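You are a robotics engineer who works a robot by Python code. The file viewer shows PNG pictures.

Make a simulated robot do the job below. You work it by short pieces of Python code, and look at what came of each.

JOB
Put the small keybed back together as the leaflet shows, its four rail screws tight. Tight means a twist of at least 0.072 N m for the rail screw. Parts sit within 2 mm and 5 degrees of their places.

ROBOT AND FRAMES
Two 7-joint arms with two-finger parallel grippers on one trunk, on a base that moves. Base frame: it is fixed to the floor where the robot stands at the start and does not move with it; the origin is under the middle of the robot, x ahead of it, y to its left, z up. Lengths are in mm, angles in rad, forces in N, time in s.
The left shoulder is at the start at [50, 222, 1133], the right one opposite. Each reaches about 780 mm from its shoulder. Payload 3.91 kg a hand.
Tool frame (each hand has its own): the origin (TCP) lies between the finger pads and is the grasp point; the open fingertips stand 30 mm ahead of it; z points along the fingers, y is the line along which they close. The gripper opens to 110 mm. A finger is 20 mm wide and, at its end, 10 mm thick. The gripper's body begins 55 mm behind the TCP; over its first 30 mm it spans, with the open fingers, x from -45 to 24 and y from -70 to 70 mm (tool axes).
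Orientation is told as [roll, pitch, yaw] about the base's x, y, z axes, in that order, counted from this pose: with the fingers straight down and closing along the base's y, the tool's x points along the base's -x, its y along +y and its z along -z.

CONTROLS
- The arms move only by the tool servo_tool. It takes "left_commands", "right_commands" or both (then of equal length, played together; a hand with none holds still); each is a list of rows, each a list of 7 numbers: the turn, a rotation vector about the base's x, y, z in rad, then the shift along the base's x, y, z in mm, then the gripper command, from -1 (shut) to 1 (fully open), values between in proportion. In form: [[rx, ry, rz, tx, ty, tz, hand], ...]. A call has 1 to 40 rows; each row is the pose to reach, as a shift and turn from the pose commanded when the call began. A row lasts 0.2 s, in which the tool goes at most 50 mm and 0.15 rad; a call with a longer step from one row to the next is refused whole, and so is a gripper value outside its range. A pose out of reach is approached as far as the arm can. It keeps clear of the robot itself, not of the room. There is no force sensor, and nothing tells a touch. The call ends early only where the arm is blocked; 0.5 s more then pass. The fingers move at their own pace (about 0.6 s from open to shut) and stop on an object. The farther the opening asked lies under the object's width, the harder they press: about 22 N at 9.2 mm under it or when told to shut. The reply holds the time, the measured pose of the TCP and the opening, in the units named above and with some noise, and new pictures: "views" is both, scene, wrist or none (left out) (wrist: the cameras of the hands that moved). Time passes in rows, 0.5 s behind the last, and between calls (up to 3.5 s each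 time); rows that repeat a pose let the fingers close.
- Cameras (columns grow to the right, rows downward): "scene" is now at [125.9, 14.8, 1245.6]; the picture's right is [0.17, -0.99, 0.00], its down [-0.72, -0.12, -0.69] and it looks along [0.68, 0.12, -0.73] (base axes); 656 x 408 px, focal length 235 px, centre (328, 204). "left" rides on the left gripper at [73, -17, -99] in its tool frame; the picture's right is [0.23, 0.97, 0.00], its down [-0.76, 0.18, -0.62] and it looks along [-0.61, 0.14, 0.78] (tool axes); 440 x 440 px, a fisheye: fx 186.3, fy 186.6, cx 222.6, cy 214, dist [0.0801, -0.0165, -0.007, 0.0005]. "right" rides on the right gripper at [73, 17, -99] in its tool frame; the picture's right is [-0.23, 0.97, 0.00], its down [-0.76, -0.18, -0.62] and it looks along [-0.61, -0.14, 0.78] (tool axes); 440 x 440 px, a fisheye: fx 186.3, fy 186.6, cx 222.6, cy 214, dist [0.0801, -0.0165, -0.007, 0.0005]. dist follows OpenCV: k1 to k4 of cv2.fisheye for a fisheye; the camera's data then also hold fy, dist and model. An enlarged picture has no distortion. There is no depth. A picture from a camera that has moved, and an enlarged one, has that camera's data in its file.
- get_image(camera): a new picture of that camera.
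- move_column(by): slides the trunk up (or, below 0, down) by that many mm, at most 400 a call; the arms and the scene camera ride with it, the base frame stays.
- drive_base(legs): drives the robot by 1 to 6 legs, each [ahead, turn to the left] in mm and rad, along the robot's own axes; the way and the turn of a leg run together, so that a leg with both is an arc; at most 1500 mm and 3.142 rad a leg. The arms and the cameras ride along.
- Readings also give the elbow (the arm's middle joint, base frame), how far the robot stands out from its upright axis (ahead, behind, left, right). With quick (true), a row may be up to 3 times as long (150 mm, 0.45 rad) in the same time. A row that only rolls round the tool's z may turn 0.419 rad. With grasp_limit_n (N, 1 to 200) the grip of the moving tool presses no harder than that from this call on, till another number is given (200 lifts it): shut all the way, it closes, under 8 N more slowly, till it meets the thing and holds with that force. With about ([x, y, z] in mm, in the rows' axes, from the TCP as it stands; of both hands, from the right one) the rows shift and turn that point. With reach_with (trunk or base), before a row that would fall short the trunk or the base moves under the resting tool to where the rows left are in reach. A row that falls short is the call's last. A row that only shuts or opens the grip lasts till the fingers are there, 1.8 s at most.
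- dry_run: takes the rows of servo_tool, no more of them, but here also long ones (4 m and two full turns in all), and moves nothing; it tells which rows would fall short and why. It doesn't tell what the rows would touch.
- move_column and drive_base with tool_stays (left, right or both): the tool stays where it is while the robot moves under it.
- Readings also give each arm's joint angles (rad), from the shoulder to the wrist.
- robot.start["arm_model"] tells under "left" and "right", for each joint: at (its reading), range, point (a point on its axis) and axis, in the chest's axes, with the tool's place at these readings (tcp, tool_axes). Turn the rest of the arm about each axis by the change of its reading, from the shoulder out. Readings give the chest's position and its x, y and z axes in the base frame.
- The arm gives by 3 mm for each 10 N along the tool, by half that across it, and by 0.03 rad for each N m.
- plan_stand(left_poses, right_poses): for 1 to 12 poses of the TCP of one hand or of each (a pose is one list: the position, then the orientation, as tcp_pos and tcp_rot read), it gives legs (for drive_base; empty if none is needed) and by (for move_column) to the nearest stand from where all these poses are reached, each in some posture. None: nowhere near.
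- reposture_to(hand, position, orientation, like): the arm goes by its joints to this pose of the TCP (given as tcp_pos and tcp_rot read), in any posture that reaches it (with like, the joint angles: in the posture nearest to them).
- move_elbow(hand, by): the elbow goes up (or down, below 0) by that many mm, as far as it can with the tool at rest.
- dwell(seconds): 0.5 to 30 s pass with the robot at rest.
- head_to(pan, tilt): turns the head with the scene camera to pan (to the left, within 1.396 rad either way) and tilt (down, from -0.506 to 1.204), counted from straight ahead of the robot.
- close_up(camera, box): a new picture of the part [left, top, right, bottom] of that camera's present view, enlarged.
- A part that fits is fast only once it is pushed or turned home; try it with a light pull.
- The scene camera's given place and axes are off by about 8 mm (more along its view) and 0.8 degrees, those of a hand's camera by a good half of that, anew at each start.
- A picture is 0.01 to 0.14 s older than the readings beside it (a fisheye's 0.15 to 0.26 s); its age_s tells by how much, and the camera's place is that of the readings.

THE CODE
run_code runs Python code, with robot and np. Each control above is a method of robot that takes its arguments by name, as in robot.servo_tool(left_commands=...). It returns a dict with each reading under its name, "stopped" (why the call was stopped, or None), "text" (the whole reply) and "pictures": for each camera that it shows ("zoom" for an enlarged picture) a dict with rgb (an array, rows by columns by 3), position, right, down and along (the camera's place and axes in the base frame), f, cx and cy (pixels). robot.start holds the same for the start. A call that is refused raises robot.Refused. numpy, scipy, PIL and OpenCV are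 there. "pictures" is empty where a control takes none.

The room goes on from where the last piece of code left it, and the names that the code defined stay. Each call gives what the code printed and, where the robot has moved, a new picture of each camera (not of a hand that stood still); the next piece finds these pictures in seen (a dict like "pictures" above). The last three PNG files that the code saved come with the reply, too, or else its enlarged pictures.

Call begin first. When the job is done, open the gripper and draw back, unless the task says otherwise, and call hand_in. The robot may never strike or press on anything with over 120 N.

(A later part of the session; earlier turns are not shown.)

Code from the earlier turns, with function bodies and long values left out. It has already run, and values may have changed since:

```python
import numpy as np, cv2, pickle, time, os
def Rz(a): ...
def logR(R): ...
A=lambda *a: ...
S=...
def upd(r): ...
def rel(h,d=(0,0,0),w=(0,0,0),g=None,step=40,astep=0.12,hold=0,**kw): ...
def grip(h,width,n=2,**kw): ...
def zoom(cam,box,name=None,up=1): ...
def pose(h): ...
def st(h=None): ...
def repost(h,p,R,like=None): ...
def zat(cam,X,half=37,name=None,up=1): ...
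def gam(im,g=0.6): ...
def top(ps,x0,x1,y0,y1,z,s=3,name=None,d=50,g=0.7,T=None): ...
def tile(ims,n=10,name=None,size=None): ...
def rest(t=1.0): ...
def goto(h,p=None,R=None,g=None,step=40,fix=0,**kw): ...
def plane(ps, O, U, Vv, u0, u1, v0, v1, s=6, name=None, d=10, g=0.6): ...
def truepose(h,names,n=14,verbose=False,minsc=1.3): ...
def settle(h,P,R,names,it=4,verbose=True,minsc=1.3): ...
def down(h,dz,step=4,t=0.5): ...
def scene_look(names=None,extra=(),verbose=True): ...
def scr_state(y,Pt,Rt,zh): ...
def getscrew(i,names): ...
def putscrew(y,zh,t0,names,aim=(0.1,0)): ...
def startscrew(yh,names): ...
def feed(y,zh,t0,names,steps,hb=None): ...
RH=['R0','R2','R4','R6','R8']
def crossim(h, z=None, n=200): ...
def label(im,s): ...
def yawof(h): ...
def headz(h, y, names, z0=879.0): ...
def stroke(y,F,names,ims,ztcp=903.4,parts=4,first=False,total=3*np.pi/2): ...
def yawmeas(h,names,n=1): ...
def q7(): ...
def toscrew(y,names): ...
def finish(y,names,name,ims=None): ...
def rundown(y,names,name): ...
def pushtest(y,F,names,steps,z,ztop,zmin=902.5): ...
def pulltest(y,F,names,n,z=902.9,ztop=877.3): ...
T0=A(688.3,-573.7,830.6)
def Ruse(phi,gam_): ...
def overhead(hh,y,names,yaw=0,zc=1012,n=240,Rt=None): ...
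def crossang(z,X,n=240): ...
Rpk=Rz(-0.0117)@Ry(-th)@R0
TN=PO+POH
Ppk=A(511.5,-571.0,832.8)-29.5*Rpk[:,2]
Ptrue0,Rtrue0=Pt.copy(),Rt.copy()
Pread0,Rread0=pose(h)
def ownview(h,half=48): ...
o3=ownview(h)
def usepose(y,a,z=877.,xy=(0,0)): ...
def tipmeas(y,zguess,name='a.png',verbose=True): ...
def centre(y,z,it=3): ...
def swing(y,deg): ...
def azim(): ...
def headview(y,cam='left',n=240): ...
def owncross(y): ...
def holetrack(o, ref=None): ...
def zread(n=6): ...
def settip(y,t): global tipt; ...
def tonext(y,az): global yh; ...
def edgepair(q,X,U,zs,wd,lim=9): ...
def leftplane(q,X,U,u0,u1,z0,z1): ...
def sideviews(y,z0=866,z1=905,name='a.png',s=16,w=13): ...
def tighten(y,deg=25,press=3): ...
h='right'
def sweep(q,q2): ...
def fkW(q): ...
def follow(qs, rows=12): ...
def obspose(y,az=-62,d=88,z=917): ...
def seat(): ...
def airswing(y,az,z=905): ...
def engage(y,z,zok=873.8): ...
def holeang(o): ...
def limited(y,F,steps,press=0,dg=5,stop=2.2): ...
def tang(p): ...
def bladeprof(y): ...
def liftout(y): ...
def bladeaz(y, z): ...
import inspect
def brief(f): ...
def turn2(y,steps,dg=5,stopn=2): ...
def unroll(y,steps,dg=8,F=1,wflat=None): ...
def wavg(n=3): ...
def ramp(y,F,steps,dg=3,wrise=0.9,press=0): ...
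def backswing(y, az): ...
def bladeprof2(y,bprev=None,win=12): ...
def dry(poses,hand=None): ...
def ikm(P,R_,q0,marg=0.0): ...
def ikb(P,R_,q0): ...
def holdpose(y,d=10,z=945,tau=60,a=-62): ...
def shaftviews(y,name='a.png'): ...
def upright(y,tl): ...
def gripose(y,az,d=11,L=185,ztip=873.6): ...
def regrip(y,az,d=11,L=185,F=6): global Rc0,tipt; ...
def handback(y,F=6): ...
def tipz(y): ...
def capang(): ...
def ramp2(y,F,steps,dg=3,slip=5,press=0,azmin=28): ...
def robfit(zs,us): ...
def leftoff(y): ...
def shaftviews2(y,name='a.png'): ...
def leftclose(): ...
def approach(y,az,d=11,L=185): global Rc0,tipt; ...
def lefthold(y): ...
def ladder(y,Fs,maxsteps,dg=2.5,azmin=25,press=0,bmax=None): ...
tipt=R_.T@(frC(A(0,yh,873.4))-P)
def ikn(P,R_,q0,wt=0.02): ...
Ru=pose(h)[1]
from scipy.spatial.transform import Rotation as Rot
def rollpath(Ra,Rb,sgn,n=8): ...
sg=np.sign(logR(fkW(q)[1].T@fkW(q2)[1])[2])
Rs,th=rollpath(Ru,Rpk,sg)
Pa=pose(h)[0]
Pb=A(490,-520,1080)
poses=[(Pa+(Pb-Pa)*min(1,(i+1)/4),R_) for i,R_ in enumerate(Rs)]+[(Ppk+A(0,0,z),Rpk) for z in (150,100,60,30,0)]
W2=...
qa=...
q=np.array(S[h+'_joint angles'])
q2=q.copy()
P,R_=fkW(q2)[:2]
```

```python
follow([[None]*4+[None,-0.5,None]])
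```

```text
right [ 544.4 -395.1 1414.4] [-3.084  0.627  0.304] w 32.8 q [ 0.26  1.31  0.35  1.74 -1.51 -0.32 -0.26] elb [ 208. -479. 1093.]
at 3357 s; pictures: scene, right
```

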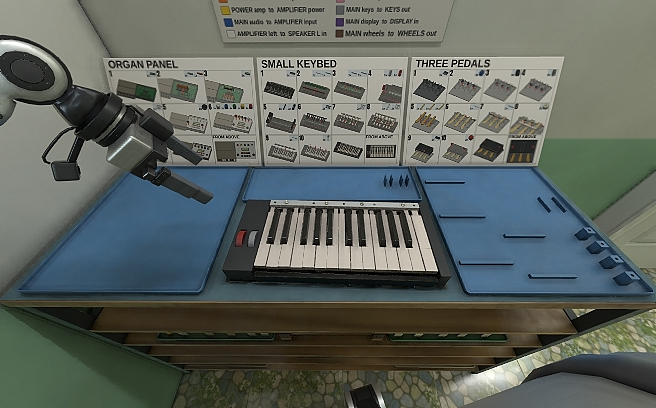

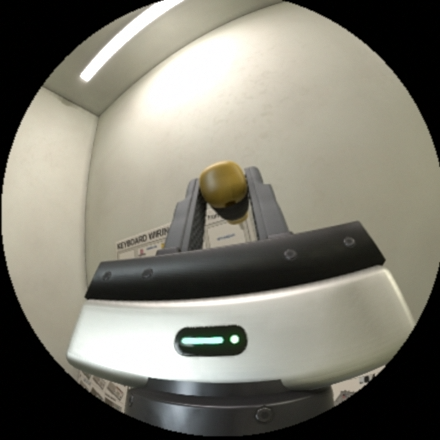

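```python
def safefollow(w,q14=None):
    qa=np.array(S[h+'_joint angles']); qb=np.r_[qa[:4] if q14 is None else q14,w]
    T=np.array([np.r_[fkW(qa+(qb-qa)*s)[0],fkW(qa+(qb-qa)*s)[0]+fkW(qa+(qb-qa)*s)[1]@tipt] for s in np.linspace(0,1,9)])
    print('to',np.round(w,2),'end',T[-1].round(),'max x',T[:,[0,3]].max().round(),'min z',T[:,[2,5]].min().round())
    assert T[:,[0,3]].max()<790 and T[:,[2,5]].min()>1110
    follow([list(qb)]); return np.abs(np.array(S[h+'_joint angles'])-qb)[4:].max()
for w in [(-1.2,-0.7,-0.26),(-0.3,-0.7,-0.26),(0.6,-0.7,-0.26),(1.3,-0.75,-0.26),(1.8,-1.0,-0.26)]:
    e=safefollow(np.array(w))
    if e>0.7: break
```

```text
to [-1.2  -0.7  -0.26] end [ 508. -460. 1430.  681. -417. 1507.] max x 731.0 min z 1414.0
right [ 509.3 -461.6 1432. ] [-2.742  0.248  0.514] w 32.8 q [ 0.42  1.17  0.33  1.73 -1.25 -0.56 -0.35] elb [ 230. -458. 1061.]
to [-0.3  -0.7  -0.26] end [ 572. -505. 1360.  717. -433. 1467.] max x 717.0 min z 1360.0
right [ 570.5 -506.  1360.1] [-2.136 -0.291  1.18 ] w 32.8 q [ 0.43  1.16  0.34  1.74 -0.28 -0.7  -0.29] elb [ 233. -454. 1062.]
to [ 0.6  -0.7  -0.26] end [ 620. -437. 1297.  732. -357. 1433.] max x 733.0 min z 1297.0
right [ 620.8 -436.8 1298.5] [-1.86  -0.872  1.692] w 32.8 q [ 0.37  1.22  0.33  1.74  0.59 -0.66 -0.18] elb [ 223. -466. 1072.]
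to [ 1.3  -0.75 -0.26] end [ 614. -359. 1261.  725. -285. 1403.] max x 735.0 min z 1261.0
right [ 614.1 -359.3 1261.1] [-1.522 -1.326  1.84 ] w 32.8 q [ 0.35  1.24  0.34  1.74  1.3  -0.73 -0.25] elb [ 216. -468. 1076.]
to [ 1.8  -1.   -0.26] end [ 571. -291. 1224.  696. -201. 1342.] max x 725.0 min z 1224.0
right [ 571.6 -293.5 1223.9] [ 0.513 -1.34   0.211] w 32.8 q [ 0.39  1.2   0.33  1.74  1.76 -1.04 -0.25] elb [ 226. -461. 1070.]
at 3372 s; pictures: scene, right
```

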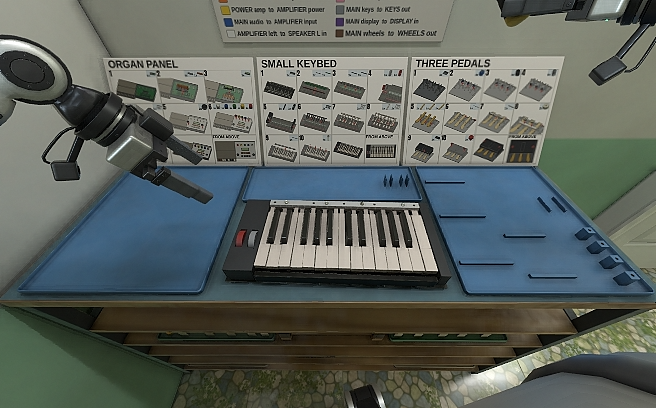

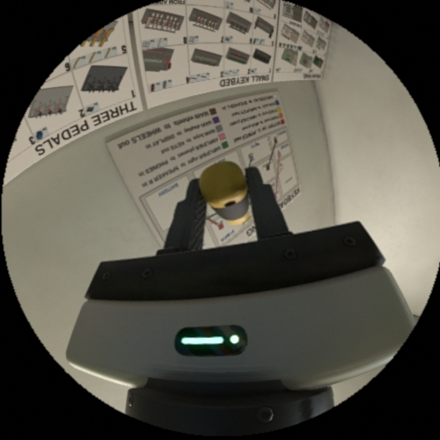

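```python
r=dry([(A(480,-420,1105),Rpk)]+[(Ppk+A(0,0,z),Rpk) for z in (150,100,50,0)]); assert 'every row' in r['text']
goto(h,A(480,-420,1105),Rpk,step=20,astep=0.08); st(h)
goto(h,Ppk+A(0,0,150),Rpk,step=20,astep=0.08); st(h)
goto(h,Ppk+A(0,0,90),Rpk,step=12); rest(0.8); st(h)
upd(robot.head_to(pan=-0.85,tilt=0.85))
brief(truepose); brief(settle); print(TN)
```

```text
every row is in reach
right [ 479.  -419.7 1105. ] [ 0.003 -0.56  -0.015] w 32.8 q [-0.1   1.23  0.81  1.93  1.23 -1.81  0.3 ] elb [ 177. -479. 1067.]
right [ 496.4 -570.3 1008. ] [-0.004 -0.555 -0.007] w 32.8 q [-0.18  1.1   0.88  1.43  1.09 -1.56 -0.27] elb [ 157. -473. 1035.]
right [ 496.7 -571.4  947.9] [ 0.006 -0.564 -0.015] w 32.8 q [-0.19  1.    0.84  1.41  1.05 -1.45 -0.33] elb [ 151. -457. 1009.]
truepose (h, names, n=14, verbose=False, minsc=1.3) 
 snap + NULL h call1 ->p; cam_pose + NULL p call1 unpack_seq ->o, R; pose + NULL h call1 unpack_seq ->P, Rt; build_list ->c; 
 names get_iter for_iter ->k; 
 LM k binary_sub 'X' binary_sub o - ->d, d; R @ ->dc; np degrees + NULL|self np arctan2 + NULL|self np hypot + NULL|self dc 0 binary_sub dc 1 binary_sub call2 dc 2 binary_sub call2 call1 ->ang, d; Rt @ ->dt; 
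 ang 55 bool(<) pop_jump_i jump_backw:to L1 dt 2 binary_sub 0 bool(>) pop_jump_i jump_backw:to L1 dt 0 binary_sub unary_nega dt 2 binary_sub / 1.05 bool(<) pop_jump_i jump_backw:to L1 c append + NULL|self np linalg norm + NULL|self d call1 1 ang 60 / 2 ** + * k build_tupl call1 jump_backw:to L1 
 end_for 
 sorted + NULL c call1 None n binary_sli get_iter _ k build_list get_iter for_iter unpack_seq ->_; ->k, k; list_appen jump_backw:to L6 end_for ->sel; ->_; ->k; 
 sel to_bool pop_jump_i 
 fuse + NULL p call1 print + NULL 'no landmarks' call1 tool_from + NULL p call1 p build_list build_tupl + return_val 
 cover + NULL h sel get_iter k build_list get_iter for_iter ->k; LM k binary_sub 'X' binary_sub list_appen jump_backw:to L9 end_for ->k; 45 ('half',) call3 ->ps; locate + NULL ps sel verbose, minsc ('verbose', 'minsc') call4 unpack_seq ->O; ->e; 
 e 0.3 < sum + NULL|self call0 4 bool(<) pop_jump_i print + NULL 'few landmarks' len + NULL e call1 e 0.3 < sum + NULL|self call0 call3 
 tool_from + NULL ps 0 binary_sub call1 ps build_tupl + return_val ->k; ->_; reraise ->k; reraise 

settle (h, P, R, names, it=4, verbose=True, minsc=1.3) 
 range + NULL it 1 + call1 get_iter for_iter ->i; 
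 truepose + NULL h, names minsc ('minsc',) call3 unpack_seq ->Pt, Rt; ->ps; np asarray + NULL|self P float call2 Pt - ->d; logR + NULL R, Rt T @ call1 ->w; 
 verbose to_bool pop_jump_i print + NULL ' err' d unary_nega round + NULL|self 2 call1 w unary_nega 1000.0 * round + NULL|self 1 call1 call3 
 i, it bool(==) pop_jump_i nudge + NULL h, d w call3 to_bool pop_jump_i jump_backw:to L1 jump_forwa 
 end_for 
 Pt Rt ps build_tupl return_val 

['po0', 'po1', 'po2', 'po3', 'ph0', 'ph1', 'ph2', 'ph3']
at 3382 s; pictures: scene, right
```

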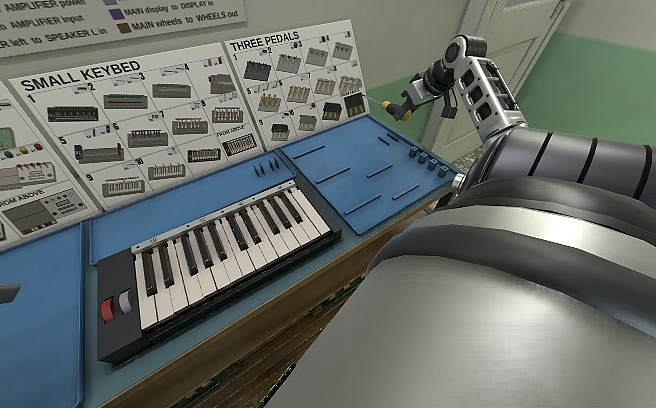

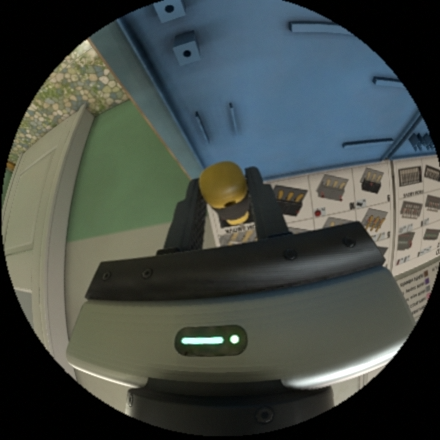

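```python
Pt,Rt,ps=settle(h,Ptrue0+A(0,0,90),Rtrue0,TN,it=2)
down(h,55,step=8); rest(0.8)
Pt,Rt,ps=settle(h,Ptrue0+A(0,0,35),Rtrue0,TN,it=2); st(h)
print('tip now',(Pt+Rt@tipt).round(1),'orig',T0)
z1=zat('scene',A(570,-572,850),half=45); z2=ownview(h); tile([gam(z1['rgb'],0.8),gam(z2['rgb'],0.7)],2,'a.png')
```

```text
few landmarks 2 2
 err [ 1.51 -0.   -0.46] [ 5.8 -1.1 -1.2]
few landmarks 2 2
 err [-0.11 -0.06  0.04] [-1.5  6.5 -1.8]
few landmarks 2 2
 err [-0.18  0.08  0.86] [-6.5  1.6 -1.2]
few landmarks 2 2
 err [-0.34  0.58  0.78] [-11.5  -3.6  -0.6]
few landmarks 2 1
 err [-0.22  0.17 -0.03] [ 1.2  2.8 -1.9]
right [ 495.4 -571.7  893.3] [-0.    -0.558 -0.011] w 32.8 q [-0.2   0.92  0.78  1.37  1.01 -1.33 -0.39] elb [ 143. -444.  986.]
tip now [ 688.7 -573.   864.7] orig [ 688.3 -573.7  830.6]
at 3388 s; pictures: scene, right, a.png
```

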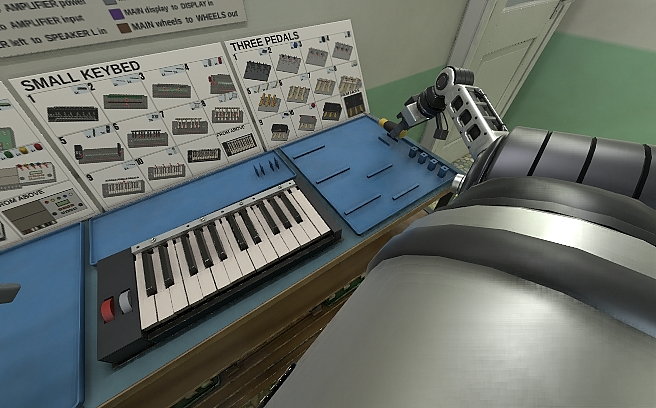

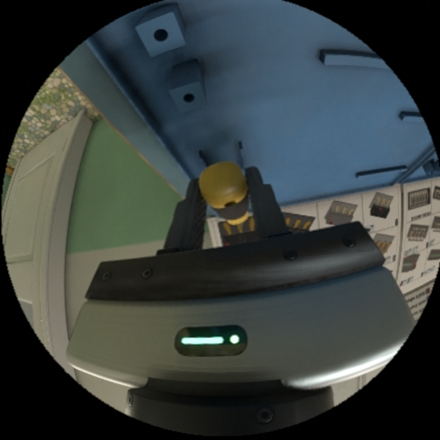

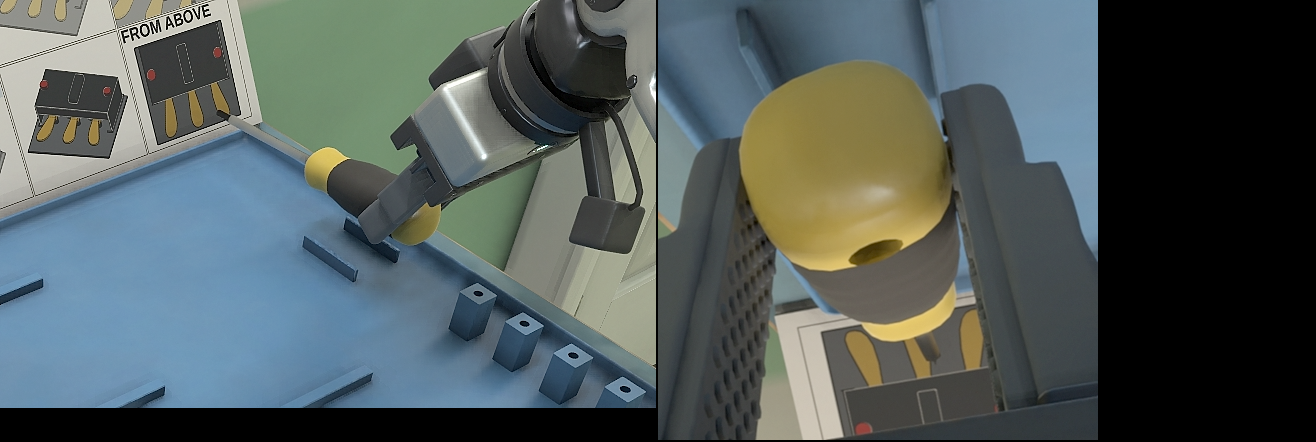

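```python
down(h,27,step=5); rest(0.8); st(h)
Pt,Rt,ps=truepose(h,TN); print('true-orig',(Pt-Ptrue0).round(2),(logR(Rt@Rtrue0.T)*1000).round(1),'read-orig',(pose(h)[0]-Pread0).round(2),'tip',(Pt+Rt@tipt).round(1))
z1=zat('scene',A(570,-572,840),half=35); z2=ownview(h); tile([gam(z1['rgb'],0.8),gam(z2['rgb'],0.7),gam(o3['rgb'],0.7)],3,'a.png')
```

```text
right [ 495.2 -569.7  865.5] [ 0.001 -0.56  -0.012] w 32.8 q [-0.19  0.88  0.75  1.33  1.   -1.27 -0.42] elb [ 142. -442.  979.]
true-orig [0.49 0.66 6.45] [ 1.4  2.  -1.3] read-orig [-1.13  1.54  7.7 ] tip [ 689.5 -572.4  836.3]
at 3391 s; pictures: scene, right, a.png
```

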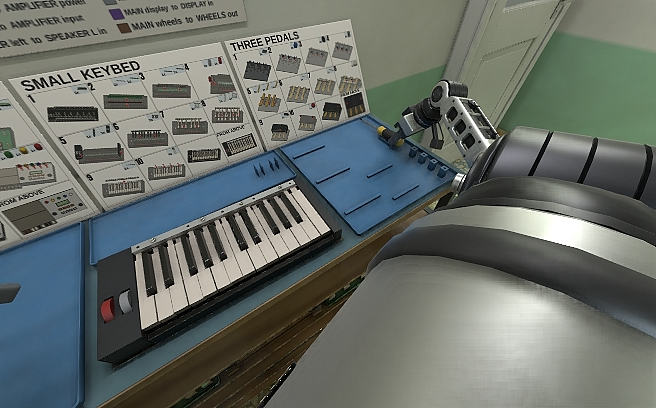

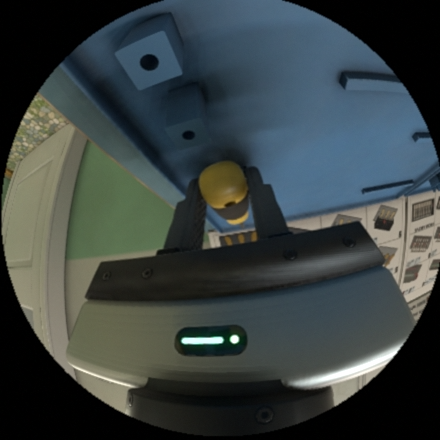

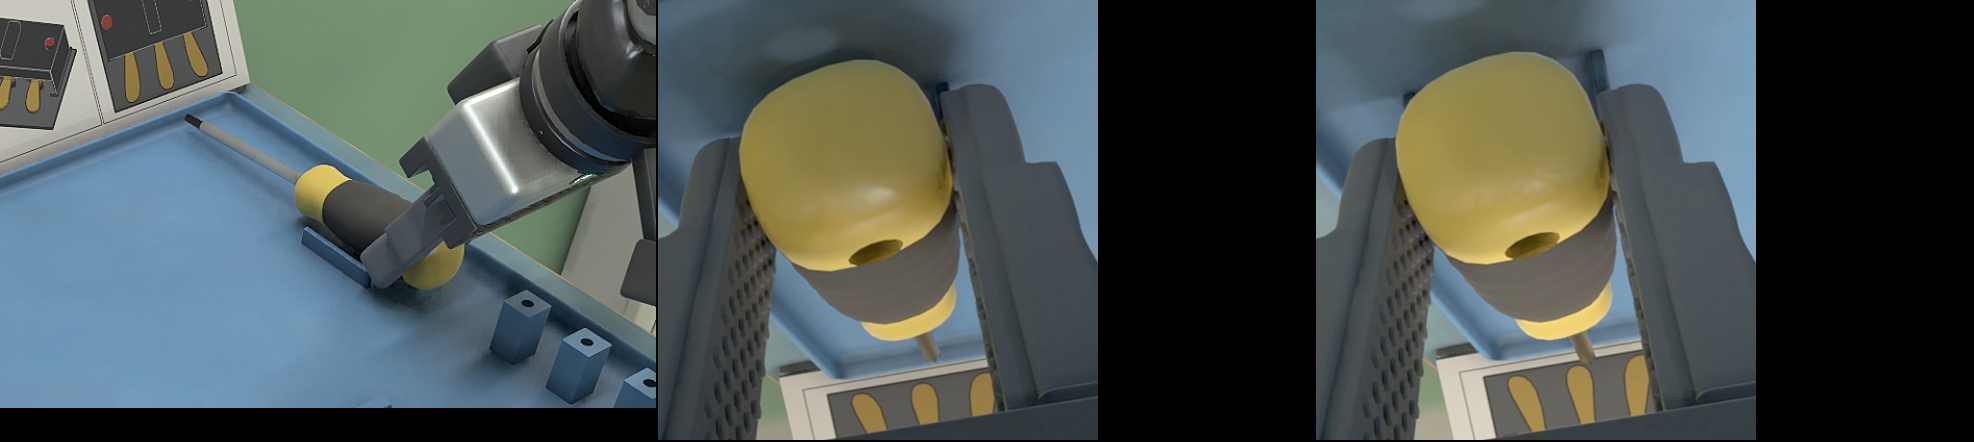

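```python
rel(h,[-0.7,-0.7,-6.0],step=1.5); rest(0.8); st(h)
Pt,Rt,ps=truepose(h,TN); print('true-orig',(Pt-Ptrue0).round(2))
assert (Pt-Ptrue0)[2]<2.0
grip(h,0,4,grasp_limit_n=2); rest(0.8)
grip(h,37,4); grip(h,43,3); rest(0.8)
z1=zat('scene',A(570,-572,840),half=35); z2=ownview(h)
rel(h,[0,0,15],step=3); rel(h,[0,0,75],step=12); rest(0.8); st(h)
z3=zat('scene',A(570,-572,840),half=35)
tile([gam(z1['rgb'],0.8),gam(z3['rgb'],0.8)],2,'a.png')
```

```text
right [ 494.1 -570.3  857.9] [ 0.001 -0.56  -0.013] w 32.8 q [-0.19  0.87  0.75  1.32  1.   -1.26 -0.43] elb [ 139. -440.  976.]
true-orig [-1.    0.37  0.76]
right [ 494.8 -571.4  949.9] [ 0.001 -0.56  -0.013] w 43.5 q [-0.22  1.    0.85  1.42  1.06 -1.44 -0.32] elb [ 148. -461. 1010.]
at 3402 s; pictures: scene, right, a.png
```

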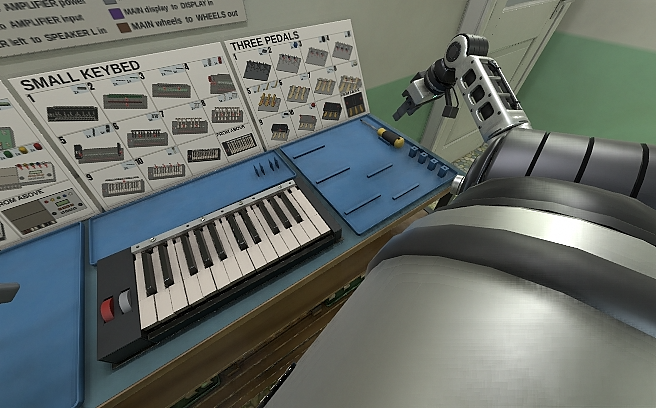

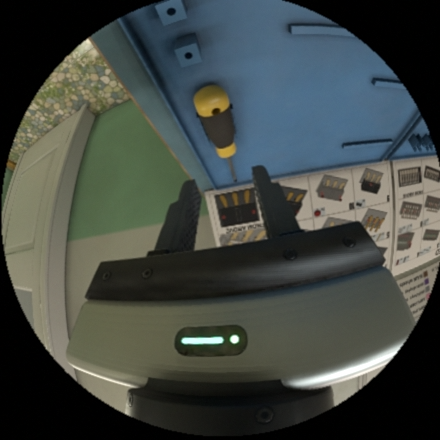

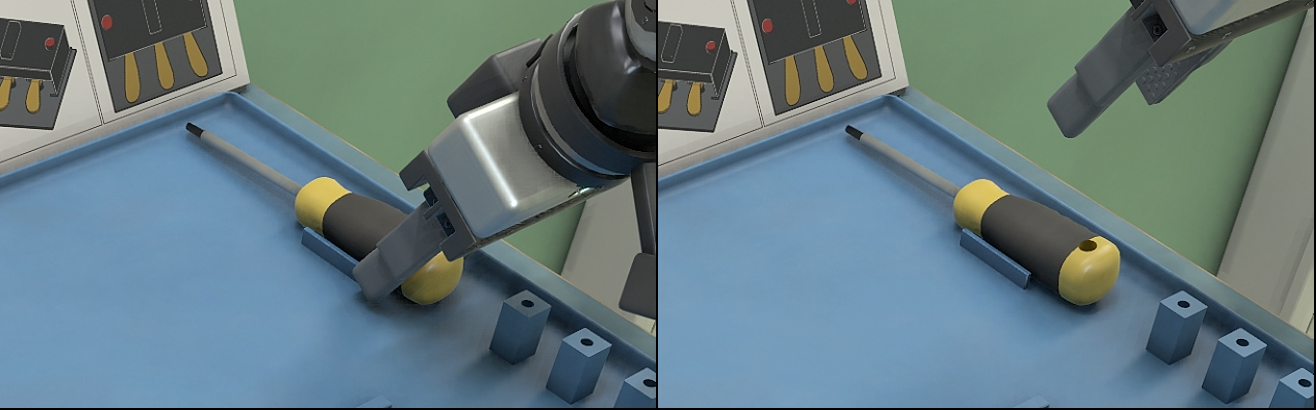

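```python
grip(h,110,4,grasp_limit_n=200)
goto(h,A(450,-520,1060),Rpk,step=20); st(h)
upd(robot.head_to(pan=-0.25,tilt=0.8)); rest(0.8)
a=zoom('scene',[215,170,465,300]); b=zoom('scene',[255,52,410,168])
tile([gam(a['rgb'],0.8),gam(b['rgb'],0.9)],1,'a.png')
a=zoom('scene',[260,190,350,240]); b=zoom('scene',[340,190,430,240])
tile([gam(a['rgb'],0.8),gam(b['rgb'],0.8)],1,'b.png')
scene_look(RH)
```

```text
right [ 451.9 -519.7 1061.3] [ 0.001 -0.562 -0.013] w 109.4 q [-0.24  1.05  1.08  1.75  1.12 -1.8  -0.1 ] elb [ 147. -467. 1025.]
locate scene n 5 good 5 med 0.05 d [ 0.1 -0.3  0.2 -1.3 -0.8  0.7]
at 3407 s; pictures: scene, right, a.png, b.png
```

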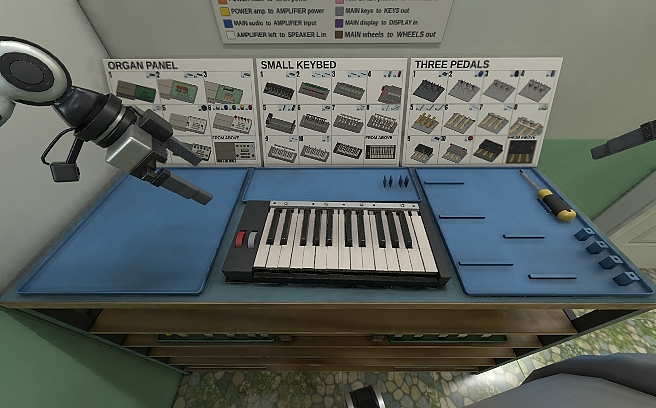

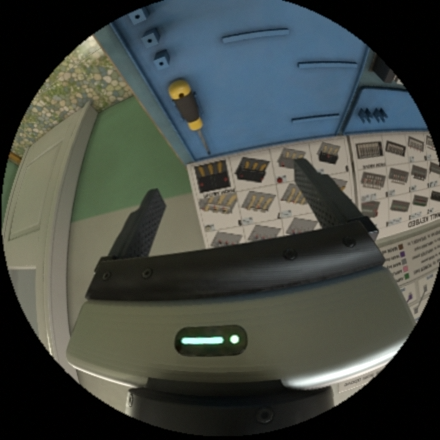

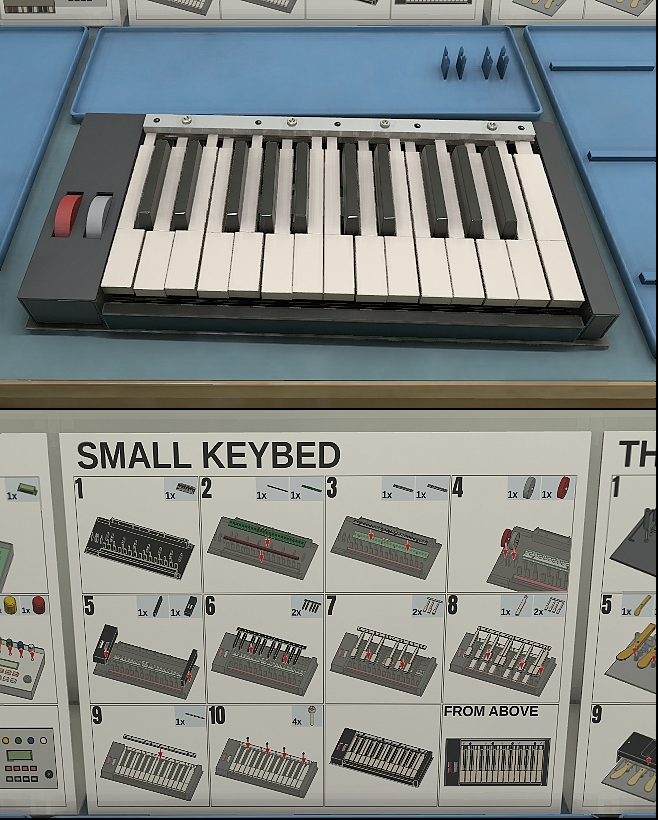

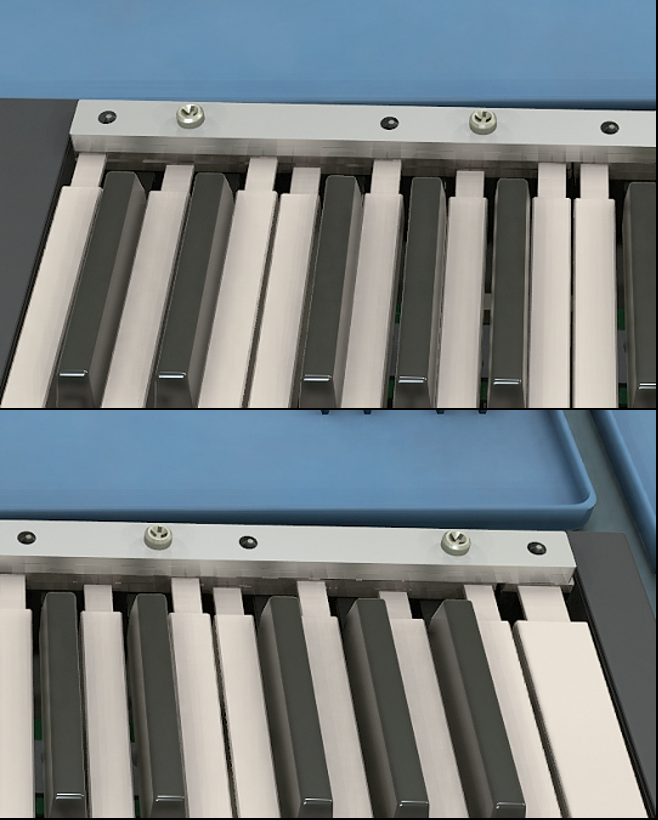

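```python
ims=[gam(zoom('scene',[x0,250,x0+75,292])['rgb'],0.8) for x0 in (245,310,375)]
tile(ims,1,'a.png')
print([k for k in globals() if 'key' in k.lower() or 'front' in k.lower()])
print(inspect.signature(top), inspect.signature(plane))
```

```text
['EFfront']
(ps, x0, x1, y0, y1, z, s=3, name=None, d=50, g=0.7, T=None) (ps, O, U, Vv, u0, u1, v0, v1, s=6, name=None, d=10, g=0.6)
at 3407 s; pictures: a.png
```

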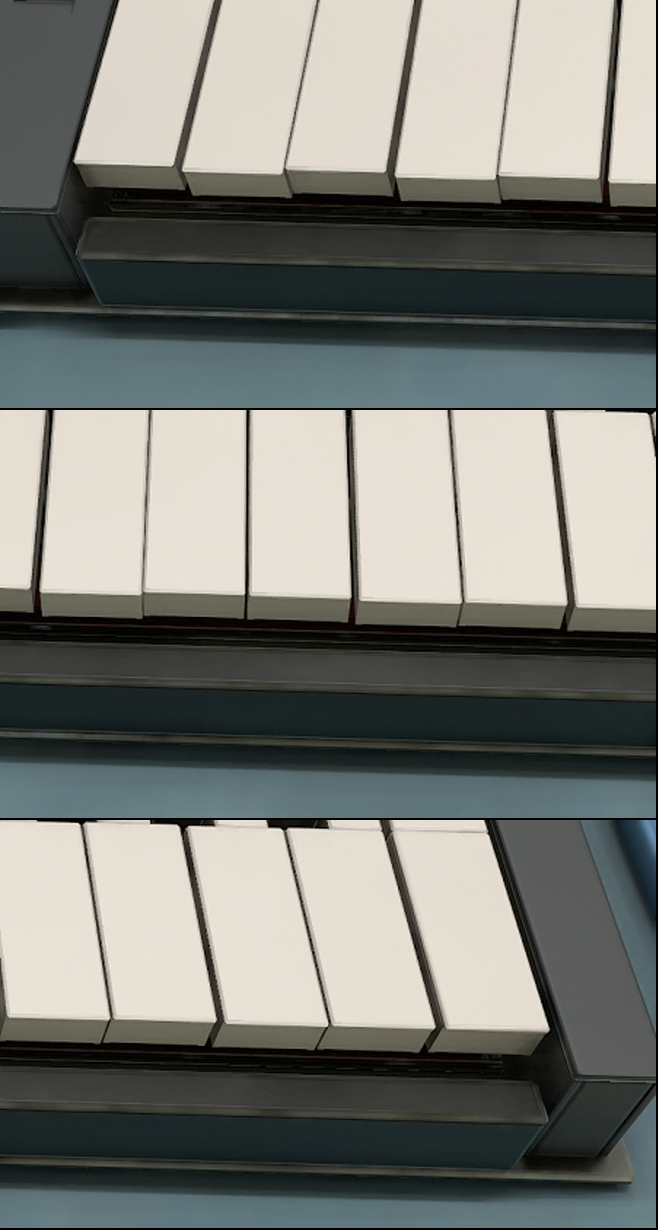

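```python
rel('left',[-30,50,40],step=15); rest(2.0); st('left'); st('right')
```

```text
left [ 410.8  298.9 1067.2] [ 0.    -0.524 -1.082] w 110.0 q [ 1.5   0.97 -1.23  1.73  1.86 -1.41 -0.55] elb [ 116.  501. 1152.]
right [ 451.7 -519.5 1061. ] [-0.    -0.561 -0.013] w 109.4 q [-0.24  1.05  1.08  1.75  1.12 -1.8  -0.1 ] elb [ 147. -467. 1025.]
at 3410 s; pictures: scene, left
```

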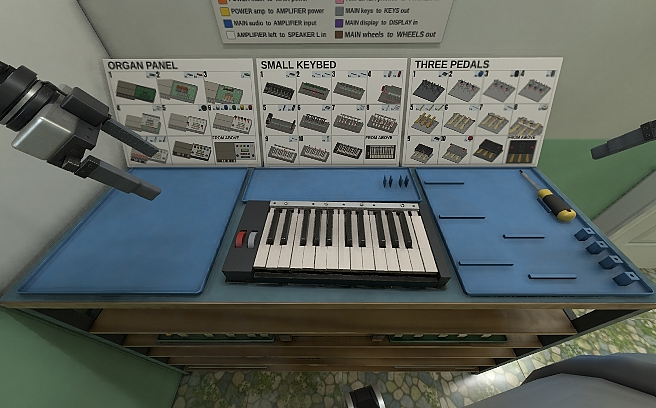

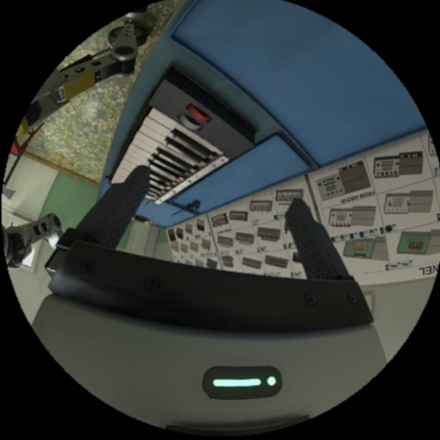

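Request:
hand_in()

```text
Handed in.
```

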